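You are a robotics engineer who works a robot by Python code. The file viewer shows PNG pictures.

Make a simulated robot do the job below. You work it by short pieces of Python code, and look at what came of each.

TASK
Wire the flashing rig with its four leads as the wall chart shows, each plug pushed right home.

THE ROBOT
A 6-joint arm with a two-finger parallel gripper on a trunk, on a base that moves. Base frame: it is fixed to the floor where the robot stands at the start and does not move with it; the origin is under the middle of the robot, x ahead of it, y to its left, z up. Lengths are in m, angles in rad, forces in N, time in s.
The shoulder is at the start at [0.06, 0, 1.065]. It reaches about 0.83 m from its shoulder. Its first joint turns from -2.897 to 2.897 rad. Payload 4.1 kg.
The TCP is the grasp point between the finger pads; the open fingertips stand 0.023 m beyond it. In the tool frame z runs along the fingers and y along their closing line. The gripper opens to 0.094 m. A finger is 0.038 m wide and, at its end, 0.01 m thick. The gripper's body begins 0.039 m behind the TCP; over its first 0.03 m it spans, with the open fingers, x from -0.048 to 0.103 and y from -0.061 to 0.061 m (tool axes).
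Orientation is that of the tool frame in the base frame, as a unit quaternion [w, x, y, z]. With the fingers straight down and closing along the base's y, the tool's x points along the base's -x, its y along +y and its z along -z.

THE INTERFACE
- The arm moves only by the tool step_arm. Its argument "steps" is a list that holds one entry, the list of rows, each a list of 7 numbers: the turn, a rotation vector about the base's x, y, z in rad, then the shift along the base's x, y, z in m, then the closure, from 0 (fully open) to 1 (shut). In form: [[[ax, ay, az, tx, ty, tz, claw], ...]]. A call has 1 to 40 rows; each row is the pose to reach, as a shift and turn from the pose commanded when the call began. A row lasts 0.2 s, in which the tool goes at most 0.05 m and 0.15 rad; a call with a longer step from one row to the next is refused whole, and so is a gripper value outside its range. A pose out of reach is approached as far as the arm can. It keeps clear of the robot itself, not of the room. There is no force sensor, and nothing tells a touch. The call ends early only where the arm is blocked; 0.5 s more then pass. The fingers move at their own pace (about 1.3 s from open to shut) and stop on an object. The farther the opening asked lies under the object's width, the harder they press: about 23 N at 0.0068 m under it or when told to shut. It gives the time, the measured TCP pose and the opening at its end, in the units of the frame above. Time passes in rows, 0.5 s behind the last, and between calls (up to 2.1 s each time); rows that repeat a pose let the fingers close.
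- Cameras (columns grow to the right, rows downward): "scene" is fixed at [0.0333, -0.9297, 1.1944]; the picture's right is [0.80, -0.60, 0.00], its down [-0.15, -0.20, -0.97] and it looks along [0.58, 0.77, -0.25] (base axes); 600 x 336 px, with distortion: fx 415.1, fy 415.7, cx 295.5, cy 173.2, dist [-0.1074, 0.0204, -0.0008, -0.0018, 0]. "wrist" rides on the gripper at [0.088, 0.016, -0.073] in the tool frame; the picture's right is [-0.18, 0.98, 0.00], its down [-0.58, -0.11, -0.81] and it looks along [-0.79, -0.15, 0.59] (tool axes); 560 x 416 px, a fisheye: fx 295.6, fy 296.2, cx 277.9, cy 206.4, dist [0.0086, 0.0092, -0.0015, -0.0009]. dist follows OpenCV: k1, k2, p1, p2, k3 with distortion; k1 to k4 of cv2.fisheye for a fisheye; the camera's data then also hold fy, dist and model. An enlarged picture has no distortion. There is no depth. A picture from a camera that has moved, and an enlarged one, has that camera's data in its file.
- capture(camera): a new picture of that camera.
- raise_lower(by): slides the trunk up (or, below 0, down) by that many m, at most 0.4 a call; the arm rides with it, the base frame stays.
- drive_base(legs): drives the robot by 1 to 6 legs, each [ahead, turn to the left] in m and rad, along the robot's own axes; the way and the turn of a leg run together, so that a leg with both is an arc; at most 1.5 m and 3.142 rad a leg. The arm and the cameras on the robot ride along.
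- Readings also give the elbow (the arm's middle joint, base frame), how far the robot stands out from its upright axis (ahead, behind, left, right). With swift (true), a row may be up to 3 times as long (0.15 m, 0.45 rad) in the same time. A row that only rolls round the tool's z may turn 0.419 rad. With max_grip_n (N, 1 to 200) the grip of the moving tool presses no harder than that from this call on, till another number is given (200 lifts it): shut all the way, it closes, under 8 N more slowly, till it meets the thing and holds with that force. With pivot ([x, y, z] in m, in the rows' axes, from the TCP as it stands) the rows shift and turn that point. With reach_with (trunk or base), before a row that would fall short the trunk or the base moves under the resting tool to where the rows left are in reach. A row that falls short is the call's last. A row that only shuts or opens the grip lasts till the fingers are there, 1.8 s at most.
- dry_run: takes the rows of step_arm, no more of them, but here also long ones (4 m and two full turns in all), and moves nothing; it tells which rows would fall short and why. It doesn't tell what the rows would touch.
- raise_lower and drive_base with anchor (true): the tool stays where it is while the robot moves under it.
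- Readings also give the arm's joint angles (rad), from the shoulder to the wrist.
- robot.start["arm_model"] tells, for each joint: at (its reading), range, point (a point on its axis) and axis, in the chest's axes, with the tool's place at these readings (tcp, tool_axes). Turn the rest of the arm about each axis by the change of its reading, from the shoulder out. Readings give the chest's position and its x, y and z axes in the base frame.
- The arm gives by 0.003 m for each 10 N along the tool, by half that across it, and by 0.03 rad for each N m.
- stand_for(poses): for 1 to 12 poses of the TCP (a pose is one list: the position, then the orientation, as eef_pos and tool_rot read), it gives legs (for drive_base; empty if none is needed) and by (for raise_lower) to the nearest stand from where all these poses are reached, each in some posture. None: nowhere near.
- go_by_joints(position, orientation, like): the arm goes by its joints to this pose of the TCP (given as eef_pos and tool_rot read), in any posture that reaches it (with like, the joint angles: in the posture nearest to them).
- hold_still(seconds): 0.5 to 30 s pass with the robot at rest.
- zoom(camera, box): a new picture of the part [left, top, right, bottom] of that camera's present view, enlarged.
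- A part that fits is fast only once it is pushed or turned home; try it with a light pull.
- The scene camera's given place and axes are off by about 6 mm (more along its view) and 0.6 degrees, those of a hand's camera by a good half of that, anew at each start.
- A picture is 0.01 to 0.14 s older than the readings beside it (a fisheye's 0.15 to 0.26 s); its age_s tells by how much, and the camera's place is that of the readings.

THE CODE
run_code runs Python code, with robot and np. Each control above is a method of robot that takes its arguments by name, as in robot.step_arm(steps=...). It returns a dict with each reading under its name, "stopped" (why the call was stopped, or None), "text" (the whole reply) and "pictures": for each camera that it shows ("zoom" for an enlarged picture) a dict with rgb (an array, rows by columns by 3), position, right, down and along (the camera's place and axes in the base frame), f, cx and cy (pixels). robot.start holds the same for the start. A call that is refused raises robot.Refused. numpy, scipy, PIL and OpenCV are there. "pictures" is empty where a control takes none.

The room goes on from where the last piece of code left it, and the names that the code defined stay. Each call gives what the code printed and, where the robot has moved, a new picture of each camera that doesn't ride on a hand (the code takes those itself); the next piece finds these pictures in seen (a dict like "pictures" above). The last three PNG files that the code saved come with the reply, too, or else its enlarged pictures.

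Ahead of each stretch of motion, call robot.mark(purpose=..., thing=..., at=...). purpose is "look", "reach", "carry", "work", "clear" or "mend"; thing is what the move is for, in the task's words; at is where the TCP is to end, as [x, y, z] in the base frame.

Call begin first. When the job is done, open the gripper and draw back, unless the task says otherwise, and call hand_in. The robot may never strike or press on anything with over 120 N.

Request:
begin()

```text
The code runs in /workdir/runs/start0.
time_s: 0.0
eef_pos: [0.2343, -0.328, 1.0884]
tool_rot: [0.0, 0.0, 1.0, 0.0]
opening: 0.0943
joint angles: [1.084, 0.049, 0.0, 1.958, 0.0, 1.134, -1.084]
elbow: [0.0845, -0.0471, 1.3753]
trunk travel left (down, up): [-0.495, 0.095]
robot x, y, heading: [0.002, -0.0028, 0.0]
stands out: [0.284, 0.255, 0.268, 0.39]
chest position: [0.0002, 0.0004, 1.0636]
chest axes: [[1.0, 0.0, 0.0], [0.0, 1.0, 0.0], [0.0, 0.0, 1.0]]
at 0 s; pictures: scene
```

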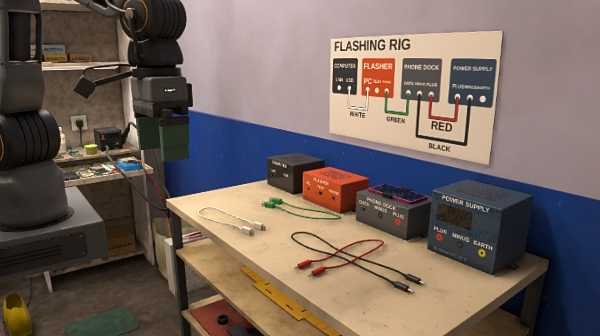

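```python
from PIL import Image
print(robot.start.keys())
print(robot.start['arm_model'])
def save(p,name):
    Image.fromarray(np.asarray(p['rgb']).astype(np.uint8)).save(name)
z1=robot.zoom(camera='scene',box=[320,25,510,170])
print({k:v for k,v in z1['pictures']['zoom'].items() if k!='rgb'}, z1['pictures']['zoom']['rgb'].shape)
z2=robot.zoom(camera='scene',box=[255,145,435,245])
z3=robot.zoom(camera='scene',box=[190,190,430,305])
save(z1['pictures']['zoom'],'a.png');save(z2['pictures']['zoom'],'b.png');save(z3['pictures']['zoom'],'c.png')
```

```text
dict_keys(['stopped', 'text', 'time_s', 'eef_pos', 'tool_rot', 'opening', 'joint angles', 'elbow', 'trunk travel left (down, up)', 'robot x, y, heading', 'stands out', 'chest position', 'chest axes', 'pictures', 'arm_model'])
{'at': [1.08402, 0.04922, 0.0, 1.95861, 0.0, 1.13377, -1.08402], 'range': [[-2.86234, 2.86234], [-1.46608, 2.05949], [0.0, 0.0], [0.03491, 2.56563], [-2.86234, 2.86234], [-2.00713, 2.00713], [-3.00197, 3.00197]], 'point': [[0.06, 0.0, -0.1608], [0.06, 0.0, 0.0001], [0.0622, -0.0041, 0.0936], [0.0842, -0.0455, 0.3101], [0.137, -0.1454, 0.2973], [0.2341, -0.3288, 0.2004], [0.2341, -0.3288, 0.1304]], 'axis': [[0.0, 0.0, -1.0], [0.8838, 0.4678, 0.0], [0.0, 0.0, 0.0], [0.8838, 0.4678, 0.0], [0.4238, -0.8008, -0.4232], [0.8838, 0.4678, -0.0001], [-0.0001, -0.0001, -1.0]], 'slides': [False, False, False, False, False, False, False], 'tcp': [0.2341, -0.3288, 0.0234], 'tool_axes': [[-1.0, 0.0, 0.0001], [0.0, 1.0, -0.0001], [-0.0001, -0.0001, -1.0]]}
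{'position': array([ 0.0333, -0.9297,  1.1944]), 'right': array([ 0.7998, -0.6002,  0.    ]), 'down': array([-0.1513, -0.2017, -0.9677]), 'along': array([ 0.5809,  0.774 , -0.2521]), 'f': 909.7, 'cx': 26.9, 'cy': 338.8, 'age_s': 0.033} (332, 600, 3)
at 0 s; pictures: a.png, b.png, c.png
```

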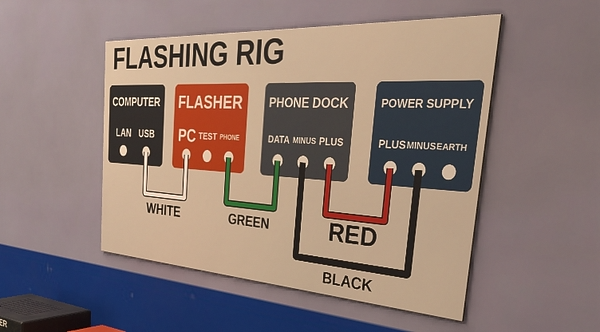

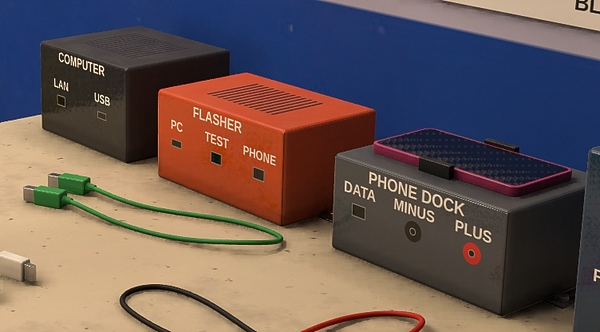

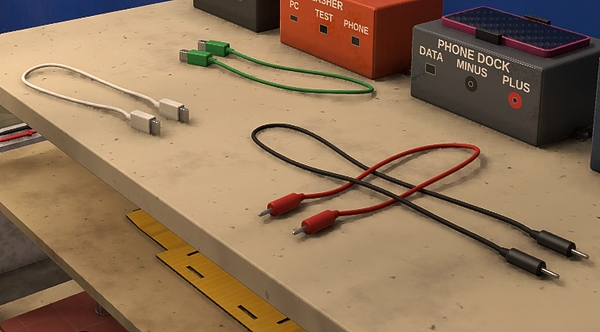

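```python
w=robot.capture(camera='wrist')
W0=w['pictures']['wrist']
print({k:v for k,v in W0.items() if k!='rgb'})
print({k:v for k,v in robot.start['pictures']['scene'].items() if k!='rgb'})
save(W0,'a.png')
z2=robot.zoom(camera='scene',box=[420,170,540,280])
z3=robot.zoom(camera='scene',box=[215,185,305,245])
save(z2['pictures']['zoom'],'b.png');save(z3['pictures']['zoom'],'c.png')
```

```text
{'position': array([ 0.1469, -0.3121,  1.1608]), 'right': array([ 0.1842,  0.9829, -0.0015]), 'down': array([ 0.5831, -0.108 ,  0.8052]), 'along': array([ 0.7912, -0.1492, -0.593 ]), 'f': 295.6, 'cx': 277.9, 'cy': 206.4, 'fy': 296.2, 'dist': array([ 0.0086,  0.0092, -0.0015, -0.0009]), 'model': 'fisheye', 'age_s': 0.195}
{'position': array([ 0.0333, -0.9297,  1.1944]), 'right': array([ 0.7998, -0.6002,  0.    ]), 'down': array([-0.1513, -0.2017, -0.9677]), 'along': array([ 0.5809,  0.774 , -0.2521]), 'f': 415.1, 'cx': 295.5, 'cy': 173.2, 'fy': 415.7, 'dist': array([-0.1074,  0.0204, -0.0008, -0.0018,  0.    ]), 'model': 'radial', 'age_s': 0.033}
at 0 s; pictures: a.png, b.png, c.png
```

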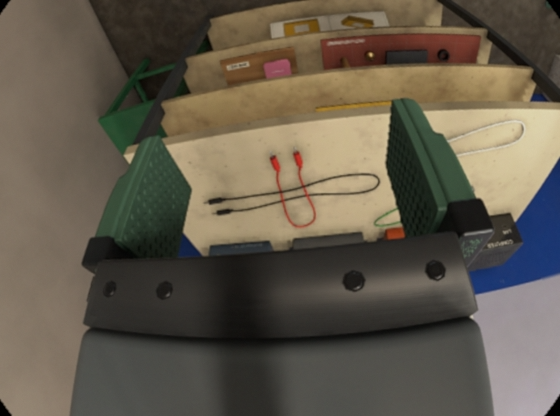

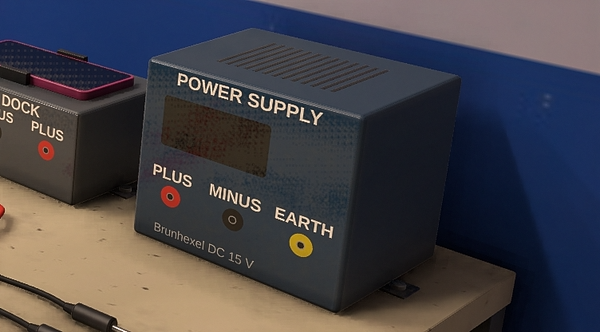

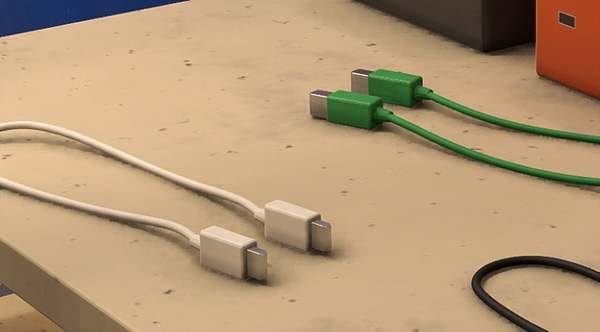

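```python
import cv2
from scipy.spatial.transform import Rotation as Rot
from scipy.optimize import least_squares
np.set_printoptions(precision=4,suppress=True,linewidth=150)
def Rc(p): return np.array([p['right'],p['down'],p['along']],float).T
def Kof(p): return np.array([[p['f'],0,p['cx']],[0,p.get('fy',p['f']),p['cy']],[0,0,1.]])
def ray(p,uv):
    uv=np.array(uv,float).reshape(1,1,2)
    m=p.get('model')
    if m=='fisheye': n=cv2.fisheye.undistortPoints(uv,Kof(p),np.array(p['dist'],float))[0,0]
    elif m=='radial': n=cv2.undistortPoints(uv,Kof(p),np.array(p['dist'],float))[0,0]
    else: n=np.array([(uv[0,0,0]-p['cx'])/p['f'],(uv[0,0,1]-p['cy'])/p.get('fy',p['f'])])
    d=Rc(p)@np.array([n[0],n[1],1.]); return np.array(p['position'],float),d/np.linalg.norm(d)
def proj(p,X):
    X=np.atleast_2d(np.array(X,float)); c=(X-np.array(p['position']))@Rc(p)
    m=p.get('model')
    if m=='fisheye':
        r=np.hypot(c[:,0],c[:,1]); th=np.arctan2(r,c[:,2]); k=p['dist']
        td=th*(1+k[0]*th**2+k[1]*th**4+k[2]*th**6+k[3]*th**8)
        s=td/np.maximum(r,1e-12)
        return np.c_[c[:,0]*s*p['f']+p['cx'],c[:,1]*s*p['fy']+p['cy']]
    if m=='radial':
        return cv2.projectPoints(c,np.zeros(3),np.zeros(3),Kof(p),np.array(p['dist'],float))[0][:,0]
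    return np.c_[c[:,0]/c[:,2]*p['f']+p['cx'],c[:,1]/c[:,2]*p.get('fy',p['f'])+p['cy']]
def onz(p,uv,z):
    o,d=ray(p,uv); return o+d*(z-o[2])/d[2]
def onplane(p,uv,P,n):
    o,d=ray(p,uv); return o+d*((np.array(P)-o)@n)/(d@n)
def tri(*obs):
    A=np.zeros((3,3));b=np.zeros(3);rs=[]
    for p,uv in obs:
        o,d=ray(p,uv);M=np.eye(3)-np.outer(d,d);A+=M;b+=M@o;rs.append((o,M))
    X=np.linalg.solve(A,b); return X,[round(float(np.linalg.norm(M@(X-o))),4) for o,M in rs]
def Z(cam,box,name=None):
    p=robot.zoom(camera=cam,box=[int(b) for b in box])['pictures']['zoom']
    if name: save(p,name)
    return p
def info(p): return {k:v for k,v in p.items() if k!='rgb'}
Wa=Z('wrist',[195,135,335,240],'a.png')
Sa=Z('scene',[285,245,425,300],'b.png')
Wb=Z('wrist',[420,90,560,280],'c.png')
print(info(Wa),info(Sa),info(Wb))
```

```text
{'position': array([ 0.1469, -0.3121,  1.1608]), 'right': array([ 0.1842,  0.9829, -0.0015]), 'down': array([ 0.5831, -0.108 ,  0.8052]), 'along': array([ 0.7912, -0.1492, -0.593 ]), 'f': 1136.4, 'cx': 333.3, 'cy': 356.7, 'age_s': 0.195} {'position': array([ 0.0333, -0.9297,  1.1944]), 'right': array([ 0.7998, -0.6002,  0.    ]), 'down': array([-0.1513, -0.2017, -0.9677]), 'along': array([ 0.5809,  0.774 , -0.2521]), 'f': 1739.5, 'cx': 44.0, 'cy': -256.4, 'age_s': 0.033} {'position': array([ 0.1469, -0.3121,  1.1608]), 'right': array([ 0.1842,  0.9829, -0.0015]), 'down': array([ 0.5831, -0.108 ,  0.8052]), 'along': array([ 0.7912, -0.1492, -0.593 ]), 'f': 569.5, 'cx': -293.2, 'cy': 349.4, 'age_s': 0.195}
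at 0 s; pictures: a.png, b.png, c.png
```

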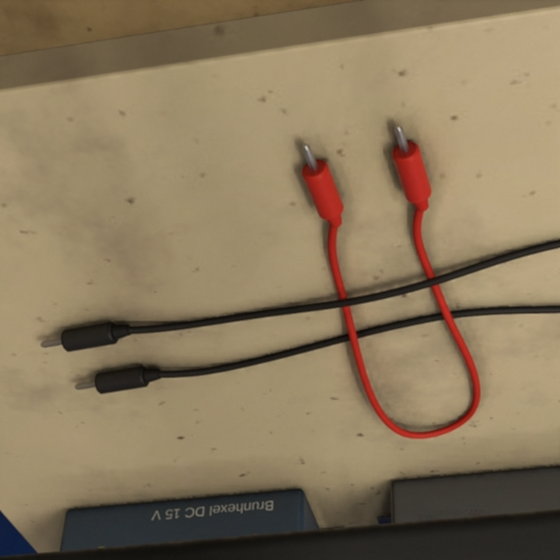

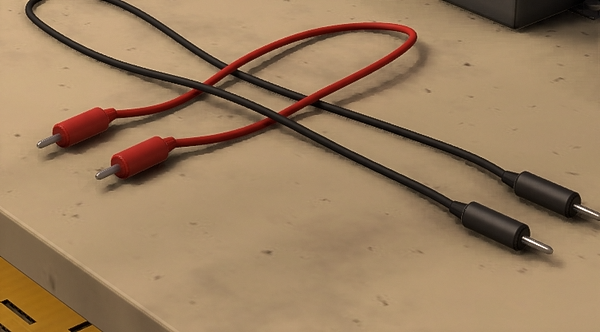

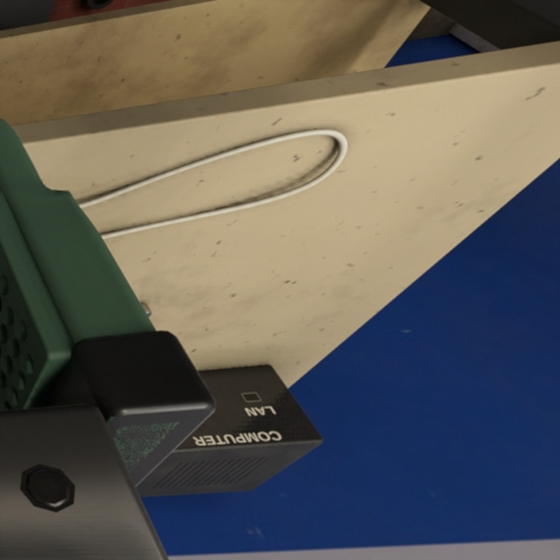

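```python
S0=robot.start['pictures']['scene']
for n,a,b in [('redL tip',(397,127),(39,145)),('redR tip',(305,146),(97,177)),('redL back',(420,204),(113,114)),('redR back',(334,221),(173,143)),
 ('blk near tip',(42,344),(552,251)),('blk far tip',(76,386),(603,218)),('blk near back',(127,330),(453,208)),('blk far back',(158,373),(503,177)),('redloop',(424,436),(413,34))]:
    print(n,*tri((Wa,a),(Sa,b)))
```

```text
redL tip [ 0.4662 -0.3459  0.8121] [0.0029, 0.0029]
redR tip [ 0.4694 -0.385   0.8119] [0.0027, 0.0027]
redL back [ 0.513  -0.3423  0.8118] [0.0031, 0.0031]
redR back [ 0.5168 -0.3815  0.8118] [0.0031, 0.0031]
blk near tip [ 0.579  -0.5457  0.8122] [0.003, 0.003]
blk far tip [ 0.618  -0.5422  0.8121] [0.003, 0.003]
blk near back [ 0.5743 -0.4984  0.8125] [0.0024, 0.0024]
blk far back [ 0.6125 -0.4943  0.8128] [0.0024, 0.0024]
redloop [ 0.7022 -0.3635  0.8108] [0.0018, 0.0018]
at 0 s; pictures: none, as the robot has not moved
```

```python
Sc=Z('scene',[262,148,362,218],'a.png')
Sd=Z('scene',[345,180,445,245],'b.png')
Se=Z('scene',[420,205,520,280],'c.png')
print(info(Sc),info(Sd),info(Se))
```

```text
{'position': array([ 0.0333, -0.9297,  1.1944]), 'right': array([ 0.7998, -0.6002,  0.    ]), 'down': array([-0.1513, -0.2017, -0.9677]), 'along': array([ 0.5809,  0.774 , -0.2521]), 'f': 1964.1, 'cx': 221.3, 'cy': 119.2, 'age_s': 0.033} {'position': array([ 0.0333, -0.9297,  1.1944]), 'right': array([ 0.7998, -0.6002,  0.    ]), 'down': array([-0.1513, -0.2017, -0.9677]), 'along': array([ 0.5809,  0.774 , -0.2521]), 'f': 2078.9, 'cx': -206.4, 'cy': -34.4, 'age_s': 0.033} {'position': array([ 0.0333, -0.9297,  1.1944]), 'right': array([ 0.7998, -0.6002,  0.    ]), 'down': array([-0.1513, -0.2017, -0.9677]), 'along': array([ 0.5809,  0.774 , -0.2521]), 'f': 1738.7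, 'cx': -455.2, 'cy': -134.8, 'age_s': 0.033}
at 0 s; pictures: a.png, b.png, c.png
```

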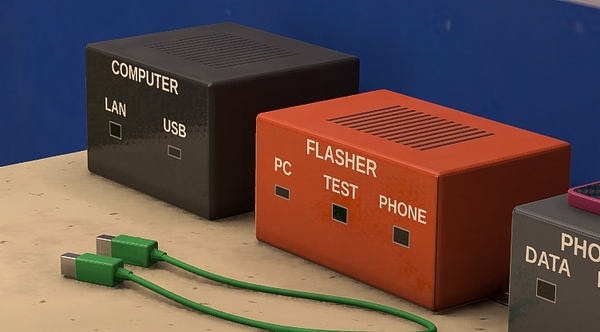

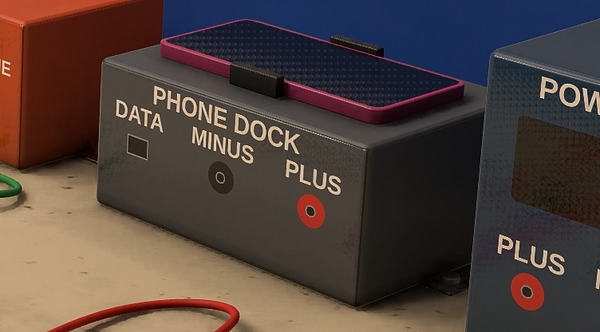

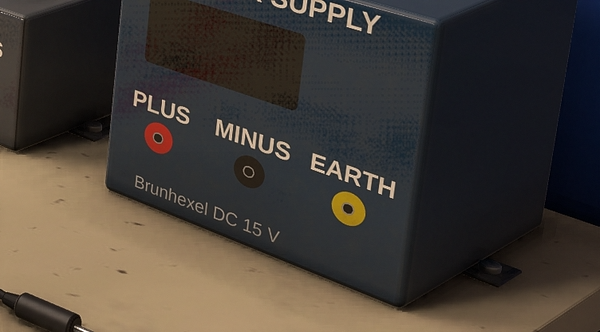

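```python
zt=0.805
def face(p,a,b,socks,top=None):
    A=onz(p,a,zt);B=onz(p,b,zt);d=(B-A)/np.linalg.norm(B-A);n=np.cross(d,[0,0,1.])
    print('corners',A,B,'len',np.linalg.norm(B-A),'n',n,np.degrees(np.arctan2(-n[1],-n[0])))
    for k,uv in socks.items(): print('  ',k,onplane(p,uv,A,n))
face(Sc,(88,173),(211,220),{'LAN':(115,130),'USB':(174,152),'top':(211,85),'topL':(86,46)})
face(Sc,(256,238),(435,312),{'PC':(282,192),'TEST':(340,213),'PHONE':(401,236),'top':(438,176),'topL':(256,115)})
face(Sd,(97,201),(357,307),{'DATA':(137,146),'MINUS':(220,177),'PLUS':(310,211),'top':(367,148),'topL':(102,59)})
face(Se,(106,188),(403,308),{'PLUS':(158,138),'MINUS':(248,171),'EARTH':(348,208),'top':(437,22)})
Sf=Z('scene',[215,185,305,245])
for k,uv in {'g1tip':(315,105),'g1back':(378,115),'g2tip':(357,83),'g2back':(418,92),'w1tip':(262,266),'w1back':(200,245),'w2tip':(326,238),'w2back':(265,216)}.items(): print(k,onz(Sf,uv,0.812))
for k,uv in {'tabFL':(167,199),'tabBR':(549,260),'tabF':(357,335),'tabBL':(265,180),'whiteloop':(199,211),'blackloop':(292,235),'greenloop':(340,217)}.items(): print(k,onz(S0,uv,zt))
```

```text
corners [0.7635 0.2013 0.805 ] [0.7675 0.0598 0.805 ] len 0.14157617801298228 n [-0.9996 -0.0277  0.    ] 1.5879761828377668
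   LAN [0.7645 0.1674 0.8437]
   USB [0.7664 0.0996 0.8427]
   top [0.7675 0.0596 0.8963]
   topL [0.7636 0.201  0.8975]
corners [0.7677 0.012  0.805 ] [ 0.766  -0.1568  0.805 ] len 0.1688186168230361 n [-0.9999  0.0105  0.    ] -0.59986214281141
   PC [ 0.7675 -0.0145  0.842 ]
   TEST [ 0.7669 -0.071   0.8426]
   PHONE [ 0.7663 -0.1262  0.8426]
   top [ 0.766  -0.156   0.8857]
   topL [0.7677 0.0126 0.886 ]
corners [ 0.766  -0.2153  0.805 ] [ 0.7655 -0.3819  0.805 ] len 0.16662675448473566 n [-1.     0.003  0.   ] -0.17033390920840696
   DATA [ 0.7659 -0.2416  0.8426]
   MINUS [ 0.7657 -0.2969  0.8425]
   PLUS [ 0.7656 -0.3518  0.8422]
   top [ 0.7655 -0.381   0.8814]
   topL [ 0.766  -0.2149  0.8818]
corners [ 0.7647 -0.4401  0.805 ] [ 0.7653 -0.5967  0.805 ] len 0.15653823201315942 n [-1.     -0.0037  0.    ] 0.20916001802638245
   PLUS [ 0.7648 -0.4671  0.8423]
   MINUS [ 0.765  -0.5164  0.8424]
   EARTH [ 0.7652 -0.5664  0.8423]
   top [ 0.7653 -0.5944  0.9403]
g1tip [0.6302 0.0218 0.812 ]
g1back [ 0.6474 -0.0108  0.812 ]
g2tip [0.6675 0.039  0.812 ]
g2back [0.6849 0.0071 0.812 ]
w1tip [ 0.4978 -0.1441  0.812 ]
w1back [ 0.4883 -0.1077  0.812 ]
w2tip [ 0.5367 -0.134   0.812 ]
w2back [ 0.5288 -0.0955  0.812 ]
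tabFL [0.4336 0.2514 0.805 ]
tabBR [ 0.9227 -0.6412  0.805 ]
tabF [ 0.426  -0.5609  0.805 ]
tabBL [0.7885 0.2545 0.805 ]
whiteloop [0.4678 0.0943 0.805 ]
blackloop [ 0.5752 -0.1939  0.805 ]
greenloop [ 0.7486 -0.1736  0.805 ]
at 0 s; pictures: 014_zoom.png
```

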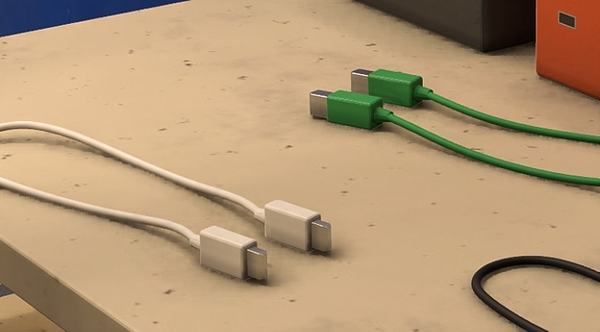

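```python
def big(p,name,s=2):
    im=Image.fromarray(np.asarray(p['rgb']).astype(np.uint8)); im.resize((im.width*s,im.height*s),Image.LANCZOS).save(name)
Sw=Z('scene',[236,216,272,238]);big(Sw,'a.png')
Sg=Z('scene',[256,192,292,214]);big(Sg,'b.png')
ims=[]
for X in [[0.7664,0.0996,0.8427],[0.7675,-0.0145,0.842],[0.7663,-0.1262,0.8426],[0.7659,-0.2416,0.8426]]:
    u,v=proj(S0,X)[0]; p=Z('scene',[u-10,v-6,u+10,v+6]); ims.append(np.asarray(p['rgb']))
    print(p['f'],p['rgb'].shape)
Image.fromarray(np.vstack([np.hstack(ims[:2]),np.hstack(ims[2:])]).astype(np.uint8)).save('c.png')
```

```text
5884.9 (332, 600, 3)
5884.9 (332, 600, 3)
5884.9 (332, 600, 3)
5884.9 (332, 600, 3)
at 0 s; pictures: a.png, b.png, c.png
```

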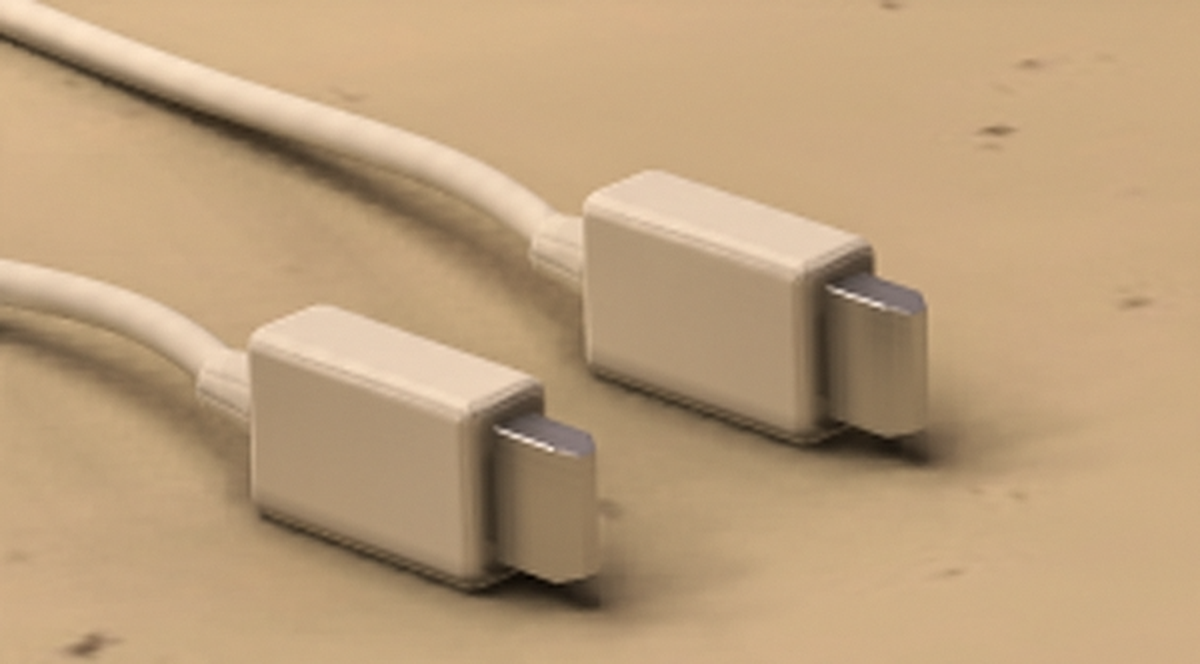

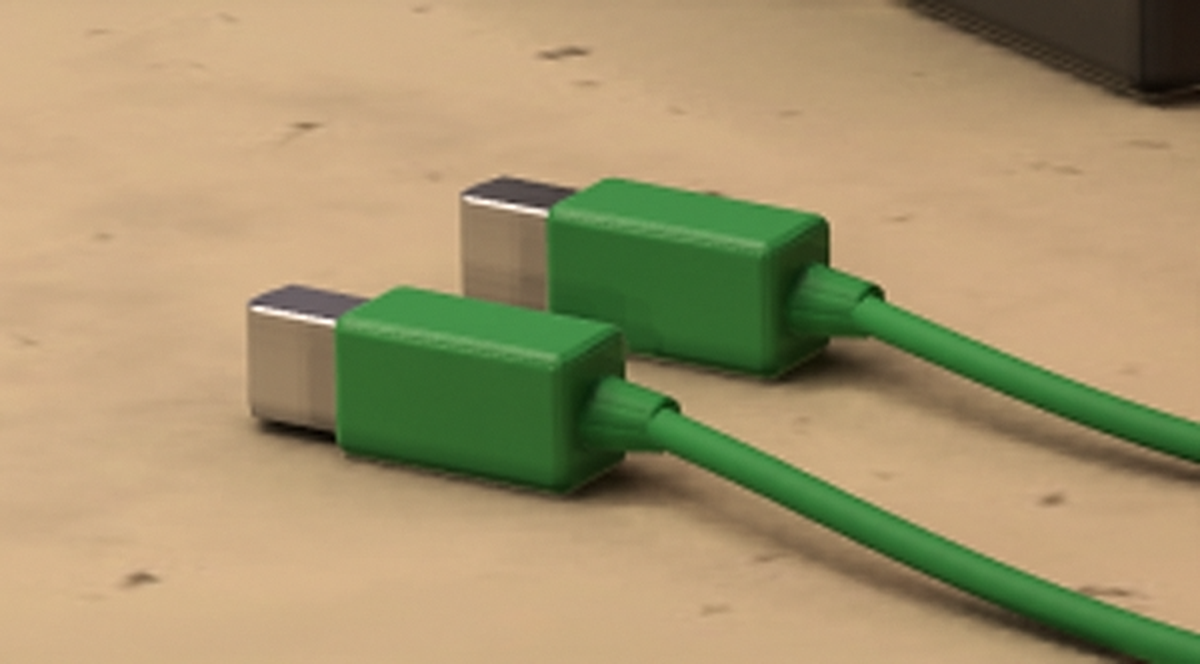

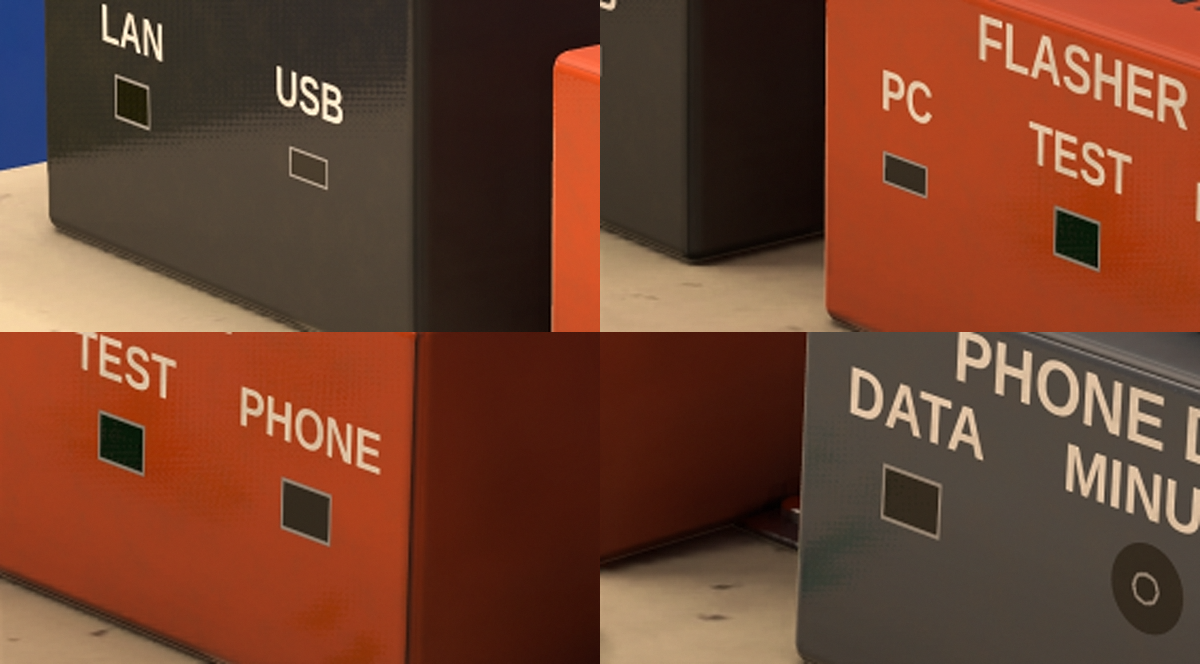

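```python
def h(uv): return (np.array(uv)+0.5)/2-0.5
# sockets
P0=[0.766,0,0];n=np.array([1.,0,0])
for X,c in zip([[0.7664,0.0996,0.8427],[0.7675,-0.0145,0.842],[0.7663,-0.1262,0.8426],[0.7659,-0.2416,0.8426]],
   [[(290,147),(327,160),(327,189),(290,176)],[(283,151),(327,166),(327,197),(283,182)],[(281,478-332),(331,495-332),(330,546-332),(281,528-332)],[(283,464-332),(341,485-332),(340,539-332),(282,517-332)]]):
    u,v=proj(S0,X)[0]; p=Z('scene',[u-10,v-6,u+10,v+6])
    q=np.array([onplane(p,uv,P0,n) for uv in c]); print(q.mean(0),'w',q[0,1]-q[1,1],q[3,1]-q[2,1],'h',q[0,2]-q[3,2],q[1,2]-q[2,2])
def box(p,bot,top,topothers):
    B=onz(p,h(bot),zt); o,d=ray(p,h(top)); t=np.linalg.norm(B[:2]-o[:2])/np.linalg.norm(d[:2]); T=o+d*t
    print('H',T[2]-zt); qs=[onz(p,h(u),T[2]) for u in topothers]
    print(T,qs,[np.linalg.norm(q-T) for q in qs]); return T,qs
T,qs=box(Sw,(470,590),(467,410),[(250,335),(545,378)]); print(np.degrees(np.arctan2(*(T-qs[0])[1::-1])))
T,qs=box(Sw,(805,445),(800,272),[(585,198),(875,238)]); print(np.degrees(np.arctan2(*(T-qs[0])[1::-1])))
T,qs=box(Sg,(560,492),(560,358),[(337,318),(625,325)]); print(np.degrees(np.arctan2(*(qs[0]-T)[1::-1])))
T,qs=box(Sg,(767,378),(767,246),[(550,208),(830,217)]); print(np.degrees(np.arctan2(*(qs[0]-T)[1::-1])))
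a=onz(Sg,h((248,304)),0.8175);b=onz(Sg,h((290,285)),0.8175);c=onz(Sg,h((338,320)),0.8175);print(np.linalg.norm(a-b),np.linalg.norm(a-c), 'height',(418-304)/2/Sg['f']*1.12/0.95)
a=onz(Sw,h((497,426)),0.822);b=onz(Sw,h((535,412)),0.822);c=onz(Sw,h((590,452)),0.822);print(np.linalg.norm(a-b),np.linalg.norm(a-c), 'height',(585-457)/2/Sg['f']*0.99/0.92)
```

```text
[0.766  0.0988 0.8429] w 0.01415177753305552 0.01417123746631943 h 0.006744969334853357 0.006688387805258045
[ 0.766  -0.0165  0.8428] w 0.014610821249773087 0.014629452179465985 h 0.006722471909924366 0.0066597420300072985
[ 0.766  -0.1267  0.8424] w 0.01435466089909665 0.014104670216602444 h 0.010089113926032622 0.010264706602682638
[ 0.766  -0.2418  0.8423] w 0.01414637802553187 0.01418414423040848 h 0.009927780437343547 0.010008480899762029
H 0.015985102309865273
[ 0.4912 -0.139   0.821 ] [array([ 0.485 , -0.1139,  0.821 ]), array([ 0.4999, -0.1369,  0.821 ])] [np.float64(0.025844089603304823), np.float64(0.008996185647748853)]
-76.24404336244568
H 0.015799701059354354
[ 0.5298 -0.1291  0.8208] [array([ 0.5241, -0.1034,  0.8208]), array([ 0.5392, -0.1264,  0.8208])] [np.float64(0.026363072599725607), np.float64(0.00974247097696412)]
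-77.5633602001761
H 0.013952252858486447
[ 0.6428 -0.0108  0.819 ] [array([0.6319, 0.0127, 0.819 ]), array([ 0.6536, -0.0063,  0.819 ])] [np.float64(0.02595810277876024), np.float64(0.011733166054784316)]
114.82356871604046
H 0.01410643995300076
[0.6789 0.0054 0.8191] [array([0.6682, 0.0289, 0.8191]), array([0.6894, 0.0093, 0.8191])] [np.float64(0.02582884168545793), np.float64(0.011219492498404144)]
114.48880964362162
0.007079043380312479 0.010637342714310043 height 0.011419055548947309
0.0041057776866613716 0.009854419337418579 height 0.011702758792399412
at 0 s; pictures: 022_zoom.png, 023_zoom.png, 024_zoom.png
```

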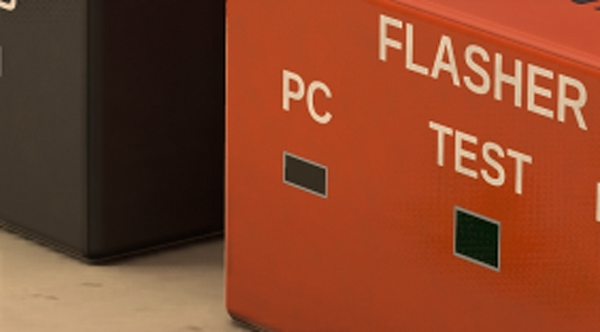

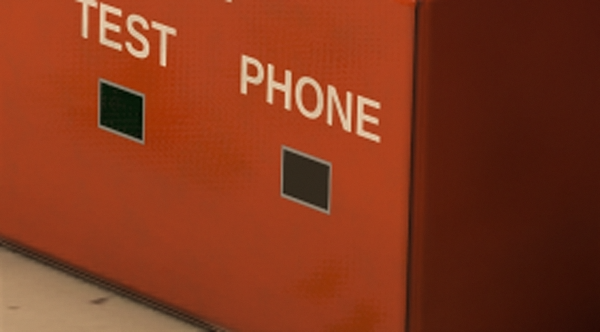

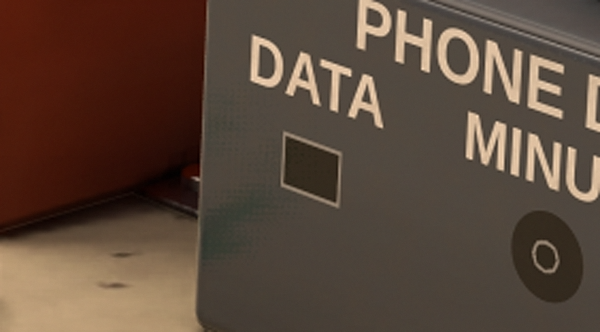

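```python
G1=Z('scene',[120,60,215,170]);big(G1,'a.png')
G2=Z('scene',[130,105,200,165]);big(G2,'b.png')
G3=Z('wrist',[80,120,220,280]);save(G3,'c.png')
print(info(G1),info(G2))
```

```text
{'position': array([ 0.0333, -0.9297,  1.1944]), 'right': array([ 0.7998, -0.6002,  0.    ]), 'down': array([-0.1513, -0.2017, -0.9677]), 'along': array([ 0.5809,  0.774 , -0.2521]), 'f': 1222.1, 'cx': 683.5, 'cy': 341.1, 'age_s': 0.033} {'position': array([ 0.0333, -0.9297,  1.1944]), 'right': array([ 0.7998, -0.6002,  0.    ]), 'down': array([-0.1513, -0.2017, -0.9677]), 'along': array([ 0.5809,  0.774 , -0.2521]), 'f': 2253.4, 'cx': 1017.3, 'cy': 376.3, 'age_s': 0.033}
at 0 s; pictures: a.png, b.png, c.png
```

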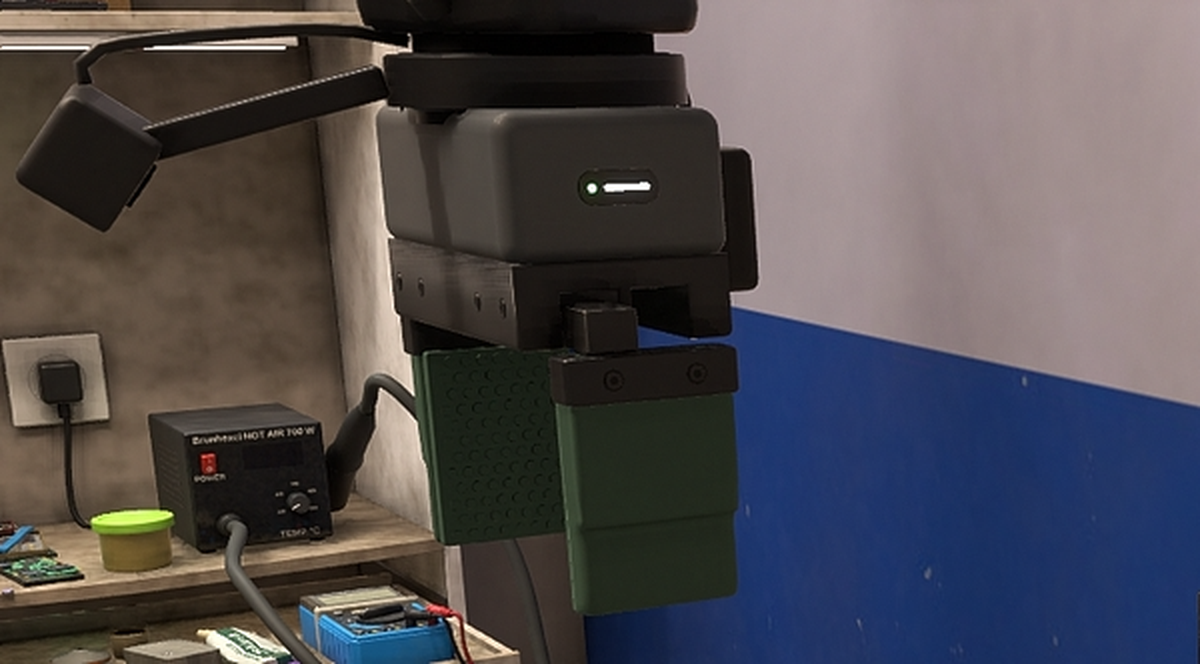

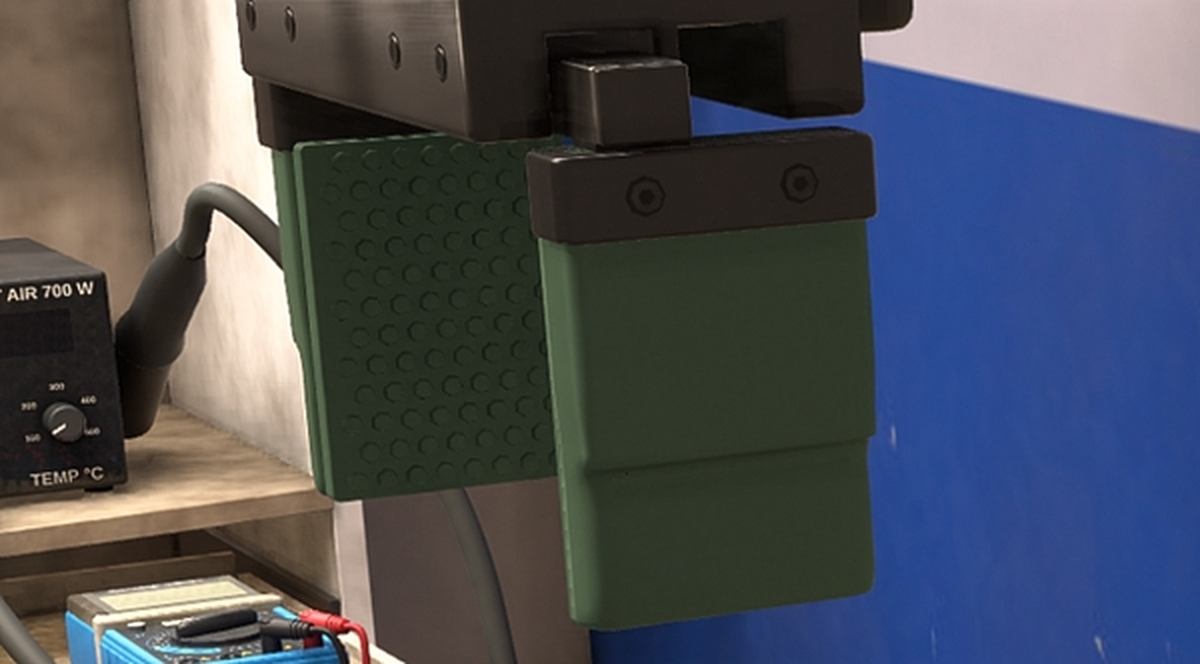

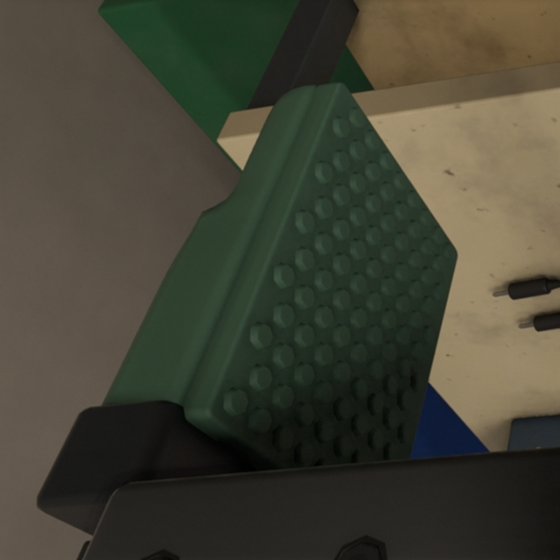

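```python
def Rq(q): return Rot.from_quat([q[1],q[2],q[3],q[0]])
def qR(R): q=R.as_quat(); return [q[3],q[0],q[1],q[2]]
T0=np.array(robot.start['eef_pos']);R0=Rq(robot.start['tool_rot'])
ey=np.array([0,1.,0])
def tl(X): return R0.inv().apply(X-T0)
for n,p,uv,y in [('near tip L',G2,(588,630),-0.057),('near tip R',G2,(874,592),-0.057),('far pad tip L',G2,(325,502),0.047),('far pad top L',G2,(303,145),0.047),
   ('rail nearL bot',G2,(470,140),-0.046),('rail nearR bot',G2,(864,110),-0.046),('rail farL bot',G2,(243,75),0.046),
   ('blk bot',G1,(759,287),-0.02),('blk top',G1,(752,148),-0.02),('blk bot0',G1,(759,287),0.0),('body top R',G1,(720,110),-0.046),('flange R',G1,(690,60),-0.01),('wrist R',G1,(698,20),-0.01),('cam low',G1,(107,231),0.0),('cam back',G1,(17,178),0.03)]:
    print(n,tl(onplane(p,h(uv),T0+y*ey,ey)))
for n,uv,y in [('pad tip cam side',(346,84),-0.047),('pad tip far',(459,253),-0.047),('pad top cam side',(208,427),-0.047)]:
    print(n,tl(onplane(G3,uv,T0+y*ey,ey)))
G4=Z('wrist',[360,85,500,250]);save(G4,'a.png')
G5=Z('scene',[0,0,300,168]);big(G5,'b.png')
```

```text
near tip L [ 0.0171 -0.057   0.0204]
near tip R [-0.0203 -0.057   0.0206]
far pad tip L [0.0179 0.047  0.0209]
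far pad top L [ 0.0162  0.047  -0.0296]
rail nearL bot [ 0.0229 -0.046  -0.0397]
rail nearR bot [-0.0277 -0.046  -0.0399]
rail farL bot [ 0.0236  0.046  -0.0399]
blk bot [-0.0462 -0.02   -0.0479]
blk top [-0.0466 -0.02   -0.0818]
blk bot0 [-0.0547 -0.     -0.0459]
body top R [-0.0283 -0.046  -0.0916]
flange R [-0.0363 -0.01   -0.1027]
wrist R [-0.039  -0.01   -0.1121]
cam low [ 0.0956 -0.     -0.0667]
cam back [ 0.1073  0.03   -0.0772]
pad tip cam side [ 0.0221 -0.047   0.0202]
pad tip far [-0.0143 -0.047   0.0203]
pad top cam side [ 0.0226 -0.047  -0.0321]
at 0 s; pictures: a.png, b.png
```

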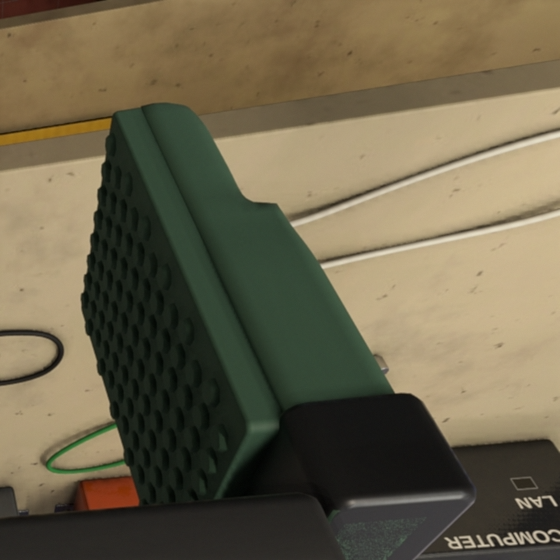

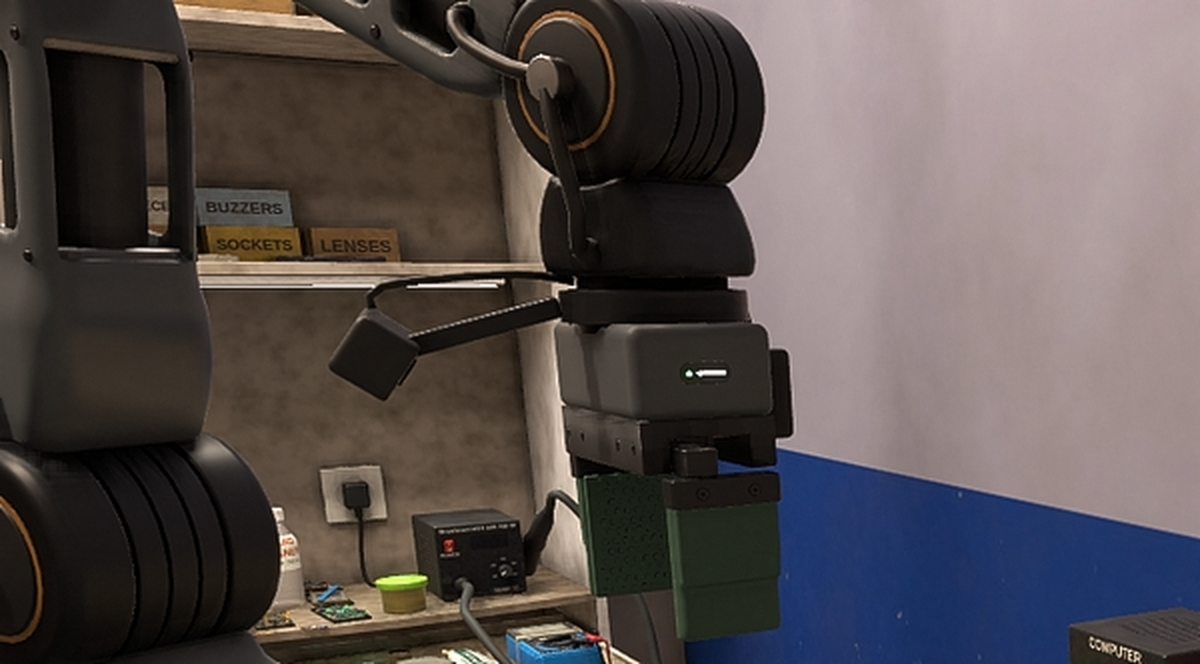

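```python
AM=robot.start['arm_model']
q0=np.array(AM['at']);PT=np.array(AM['point']);AX=np.array(AM['axis']);RG=np.array(AM['range'])
Rt0=np.array(AM['tool_axes']).T; Rt0=Rot.from_matrix(Rt0).as_matrix(); tcp0=np.array(AM['tcp'])
IDX=[0,1,3,4,5,6]
def fk(q,chest,pts=False):
    R=np.eye(3);t=np.zeros(3);out=[]
    for i in range(7):
        out.append(R@PT[i]+t+chest)
        if i==2: continue
        a=AX[i]/np.linalg.norm(AX[i]);Ri=Rot.from_rotvec(a*(q[i]-q0[i])).as_matrix()
        t=t+R@(PT[i]-Ri@PT[i]);R=R@Ri
    if pts: return out
    return R@tcp0+t+chest,Rot.from_matrix(R@Rt0)
def ik(P,R,qi,chest,lim=True):
    def full(x): q=np.zeros(7);q[IDX]=x;return q
    def f(x):
        p,r=fk(full(x),chest);return np.r_[p-P,0.2*(r*R.inv()).as_rotvec(),1e-5*(x-np.array(qi)[IDX])]
    x0=np.array(qi,float)[IDX]
    if lim: s=least_squares(f,np.clip(x0,RG[IDX,0]+1e-4,RG[IDX,1]-1e-4),bounds=(RG[IDX,0],RG[IDX,1]))
    else: s=least_squares(f,x0)
    return full(s.x),np.linalg.norm(s.fun[:6])
def allik(P,R,chest):
    sols=[]
    for j5 in (-2,-0.7,0.7,2):
        for j6 in (-0.8,0.8):
            for j7 in (-2,0,2):
                q,e=ik(P,R,[-np.arctan2(P[1]-chest[1],P[0]-chest[0]-0.06),0.8,0,1.2,j5,j6,j7],chest)
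                if e<1e-3 and not any(np.abs(q-s).max()<0.02 for s in sols): sols.append(q)
    return sols
Rdown=Rq([0,0,1,0])
def Rv(hd): return Rot.from_euler('z',hd,degrees=True)*Rdown      # upright, plug points along heading hd (tool -x)
def Rp(hd,th=60,roll=0): # camera up, pitched
    return Rot.from_euler('z',hd,degrees=True)*Rot.from_euler('x',roll,degrees=True)*Rot.from_euler('y',-th,degrees=True)*Rot.from_euler('z',180,degrees=True)*Rdown
print(Rp(0).as_matrix())
chest=np.array([0.12,0,1.0636])
def tcp_for(R,front,loc): return np.array(front)-R.apply(loc)
# plug-front point in tool frame for pitched grip
c=np.array([-0.019,0,0.023]); locP=c+Rp(0).inv().apply([0.0205,0,0.0055]); print(locP)
locV=np.array([-0.027,0,0.018])
for n,F,R,l in [('USB',[.766,.1,.8425],Rv(0),locV),('PC',[.766,-.015,.8425],Rv(0),locV),('PHONE',[.766,-.126,.8425],Rv(0),locV),('DATA',[.766,-.242,.8425],Rv(0),locV),
  ('g2',[.673,.031,.811],Rv(115),locV),('w1',[.495,-.138,.811],Rv(-77),locV),
  ('dMINUS',[.766,-.297,.8425],Rp(0),locP),('dPLUS',[.766,-.352,.8425],Rp(0),locP),('pPLUS',[.766,-.467,.8425],Rp(0,60,-20),locP),('pMINUS',[.766,-.516,.8425],Rp(0,60,-25),locP),
  ('b1',[.578,-.532,.8115],Rp(-84),locP),('b2',[.616,-.528,.8115],Rp(-84),locP),('r1',[.48,-.345,.8115],Rp(184.4),locP),('r2',[.483,-.384,.8115],Rp(184.4),locP)]:
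    P=tcp_for(R,F,l); print(n,P,[np.round(s[IDX],2).tolist() for s in allik(P,R,chest)])
G6=Z('scene',[0,168,200,336]);big(G6,'a.png')
```

```text
[[ 0.5   -0.     0.866]
 [-0.    -1.     0.   ]
 [ 0.866 -0.    -0.5  ]]
[-0.004 -0.     0.038]
USB [0.739  0.1    0.8605] [[-0.18, 0.97, 1.25, 0.0, 0.92, 0.18]]
PC [ 0.739  -0.015   0.8605] [[0.03, 0.94, 1.31, 0.0, 0.9, -0.03]]
PHONE [ 0.739  -0.126   0.8605] [[0.22, 0.98, 1.22, 0.0, 0.94, -0.22]]
DATA [ 0.739  -0.242   0.8605] [[0.41, 1.12, 0.96, 0.0, 1.07, -0.41]]
g2 [0.6844 0.0065 0.829 ] [[-0.01, 0.86, 1.58, 0.0, 0.7, -1.99]]
w1 [ 0.4889 -0.1117  0.829 ] [[0.35, 0.53, 2.29, 0.0, 0.32, 1.0]]
dMINUS [ 0.7351 -0.297   0.865 ] [[0.64, 0.97, 1.56, -1.06, -0.63, -2.53], [0.64, 0.97, 1.56, 2.08, 0.63, 0.61]]
dPLUS [ 0.7351 -0.352   0.865 ] [[0.72, 1.05, 1.39, -1.27, -0.64, -2.35], [0.72, 1.05, 1.39, 1.87, 0.64, 0.79]]
pPLUS [ 0.7351 -0.4593  0.8636] [[0.82, 1.23, 1.04, -1.38, -0.55, -2.52], [0.82, 1.23, 1.04, 1.76, 0.55, 0.63]]
pMINUS [ 0.7351 -0.5065  0.8629] [[0.86, 1.37, 0.76, -1.57, -0.55, -2.38], [0.86, 1.37, 0.76, 1.57, 0.55, 0.76]]
b1 [ 0.5748 -0.5013  0.834 ] [[0.74, 1.08, 1.45, -1.98, 0.67, -0.65], [0.74, 1.08, 1.45, 1.16, -0.67, 2.49]]
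b2 [ 0.6128 -0.4973  0.834 ] [[0.69, 1.14, 1.31, -1.83, 0.68, -0.79], [0.69, 1.14, 1.31, 1.31, -0.68, 2.36]]
r1 [ 0.5108 -0.3426  0.834 ] [[0.6, 1.28, 1.01, -0.58, 1.75, -0.5], [0.6, 1.28, 1.01, 2.56, -1.75, 2.64]]
r2 [ 0.5138 -0.3816  0.834 ] [[0.65, 1.39, 0.79, -0.64, 1.82, -0.6], [0.65, 1.39, 0.79, 2.51, -1.82, 2.54]]
at 0 s; pictures: a.png
```

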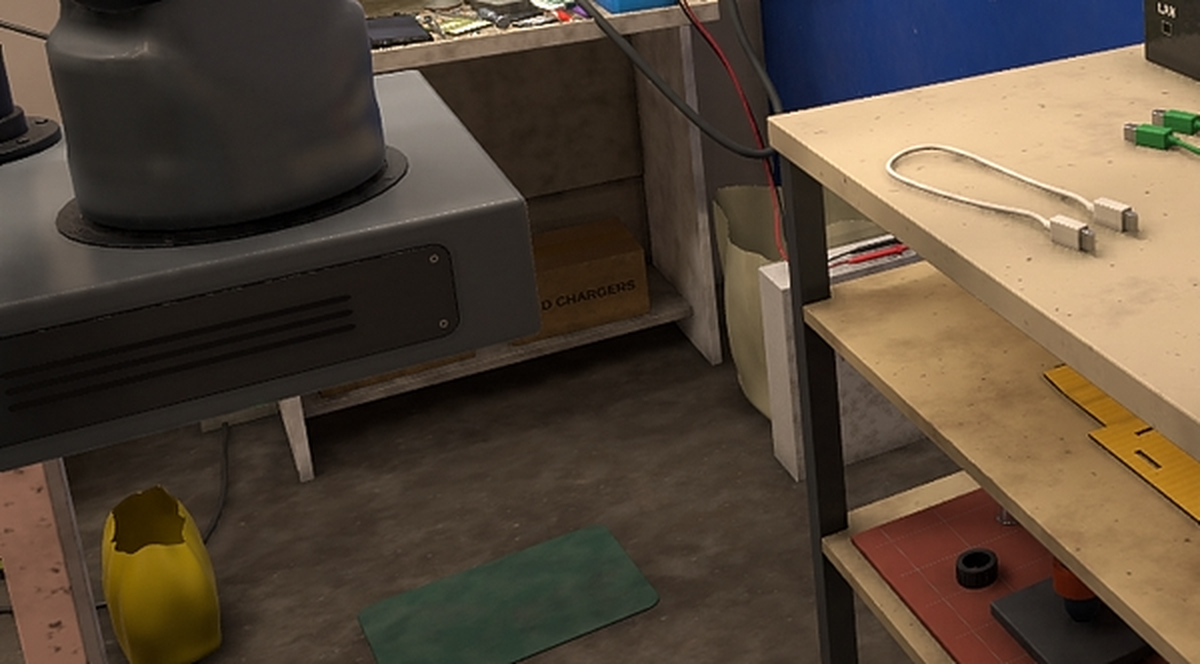

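```python
robot.mark(purpose='reach',thing='green lead',at=[0.354,-0.328,1.088])
r=robot.drive_base(legs=[[0.12,0.0]])
print(r['text'])
W1=robot.capture(camera='wrist')['pictures']['wrist'];big(W1,'a.png');print(info(W1))
```

```text
time_s: 1.4
eef_pos: [0.3549, -0.3287, 1.0887]
tool_rot: [0.0, -0.001, 1.0, 0.0]
opening: 0.0943
joint angles: [1.084, 0.049, 0.0, 1.958, 0.0, 1.134, -1.084]
elbow: [0.2043, -0.0441, 1.3736]
trunk travel left (down, up): [-0.495, 0.095]
robot x, y, heading: [0.1182, -0.0006, 0.001]
stands out: [0.285, 0.255, 0.268, 0.39]
chest position: [0.1203, 0.0004, 1.0648]
chest axes: [[1.0, 0.0015, -0.0005], [-0.0015, 1.0, 0.0], [0.0005, 0.0, 1.0]]
{'position': array([ 0.269 , -0.3117,  1.1613]), 'right': array([0.1805, 0.9836, 0.0006]), 'down': array([ 0.5821, -0.1073,  0.806 ]), 'along': array([ 0.7928, -0.1451, -0.5919]), 'f': 295.6, 'cx': 277.9, 'cy': 206.4, 'fy': 296.2, 'dist': array([ 0.0086,  0.0092, -0.0015, -0.0009]), 'model': 'fisheye', 'age_s': 0.199}
at 1 s; pictures: scene, a.png
```

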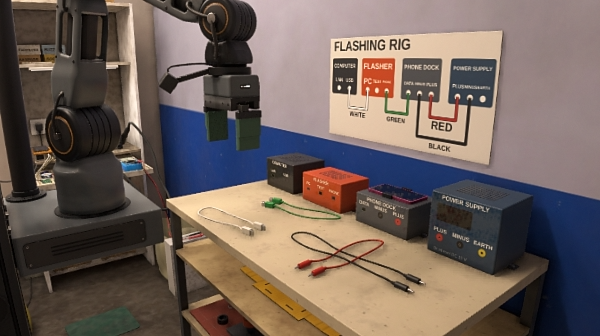

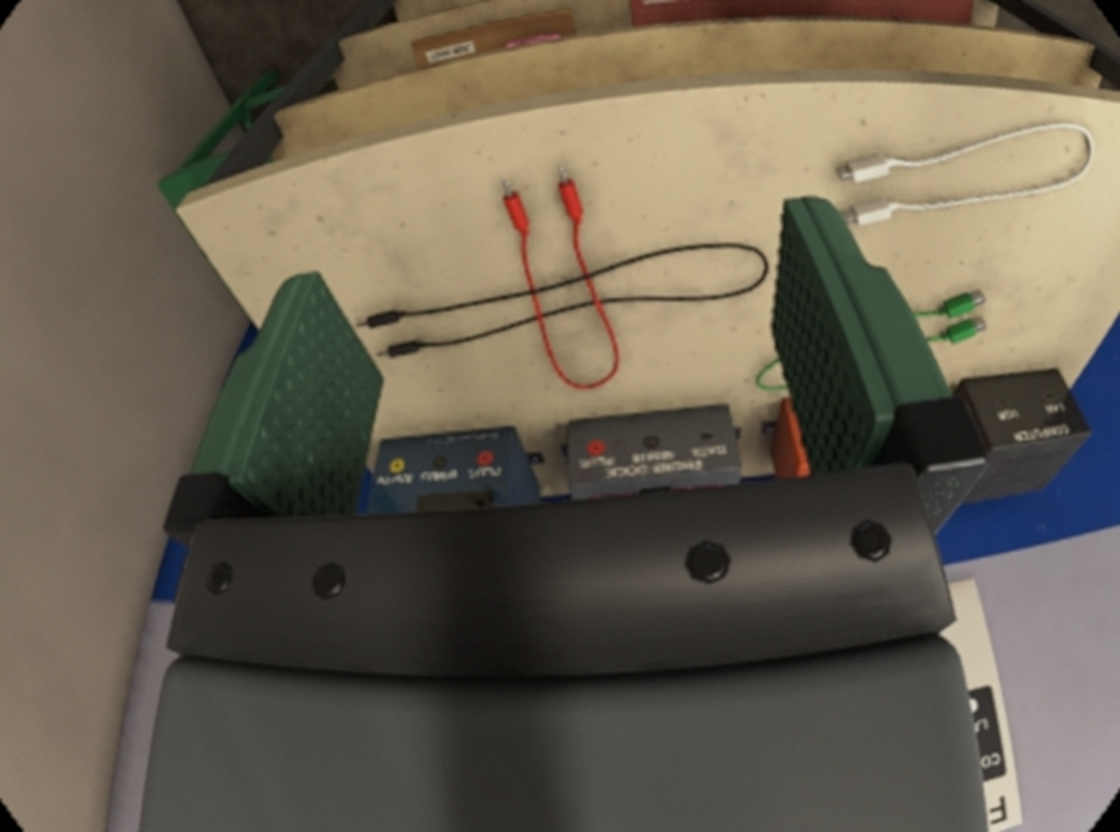

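```python
print(r['joint angles'],r['eef_pos'],r['opening'],r['chest position'])
rA=r
A1=Z('wrist',[180,180,280,280],'a.png')
A2=Z('wrist',[275,170,375,270],'b.png')
A3=Z('wrist',[450,130,550,230],'c.png')
A4=Z('wrist',[230,60,330,160]);A5=Z('wrist',[110,120,210,220]);A6=Z('wrist',[360,85,460,185]);A7=Z('wrist',[90,170,190,270]);A8=Z('wrist',[380,160,480,260])
A9=Z('wrist',[160,110,260,210]);A10=Z('wrist',[300,60,400,160])
u,v=proj(S0,r['eef_pos'])[0]
SA=Z('scene',[u-50,v-40,u+50,v+20])
print(A1['f'],A5['f'])
```

```text
[1.084, 0.049, 0.0, 1.958, 0.0, 1.134, -1.084] [0.3549, -0.3287, 1.0887] 0.0943 [0.1203, 0.0004, 1.0648]
1564.9 1326.4
at 1 s; pictures: a.png, b.png, c.png
```

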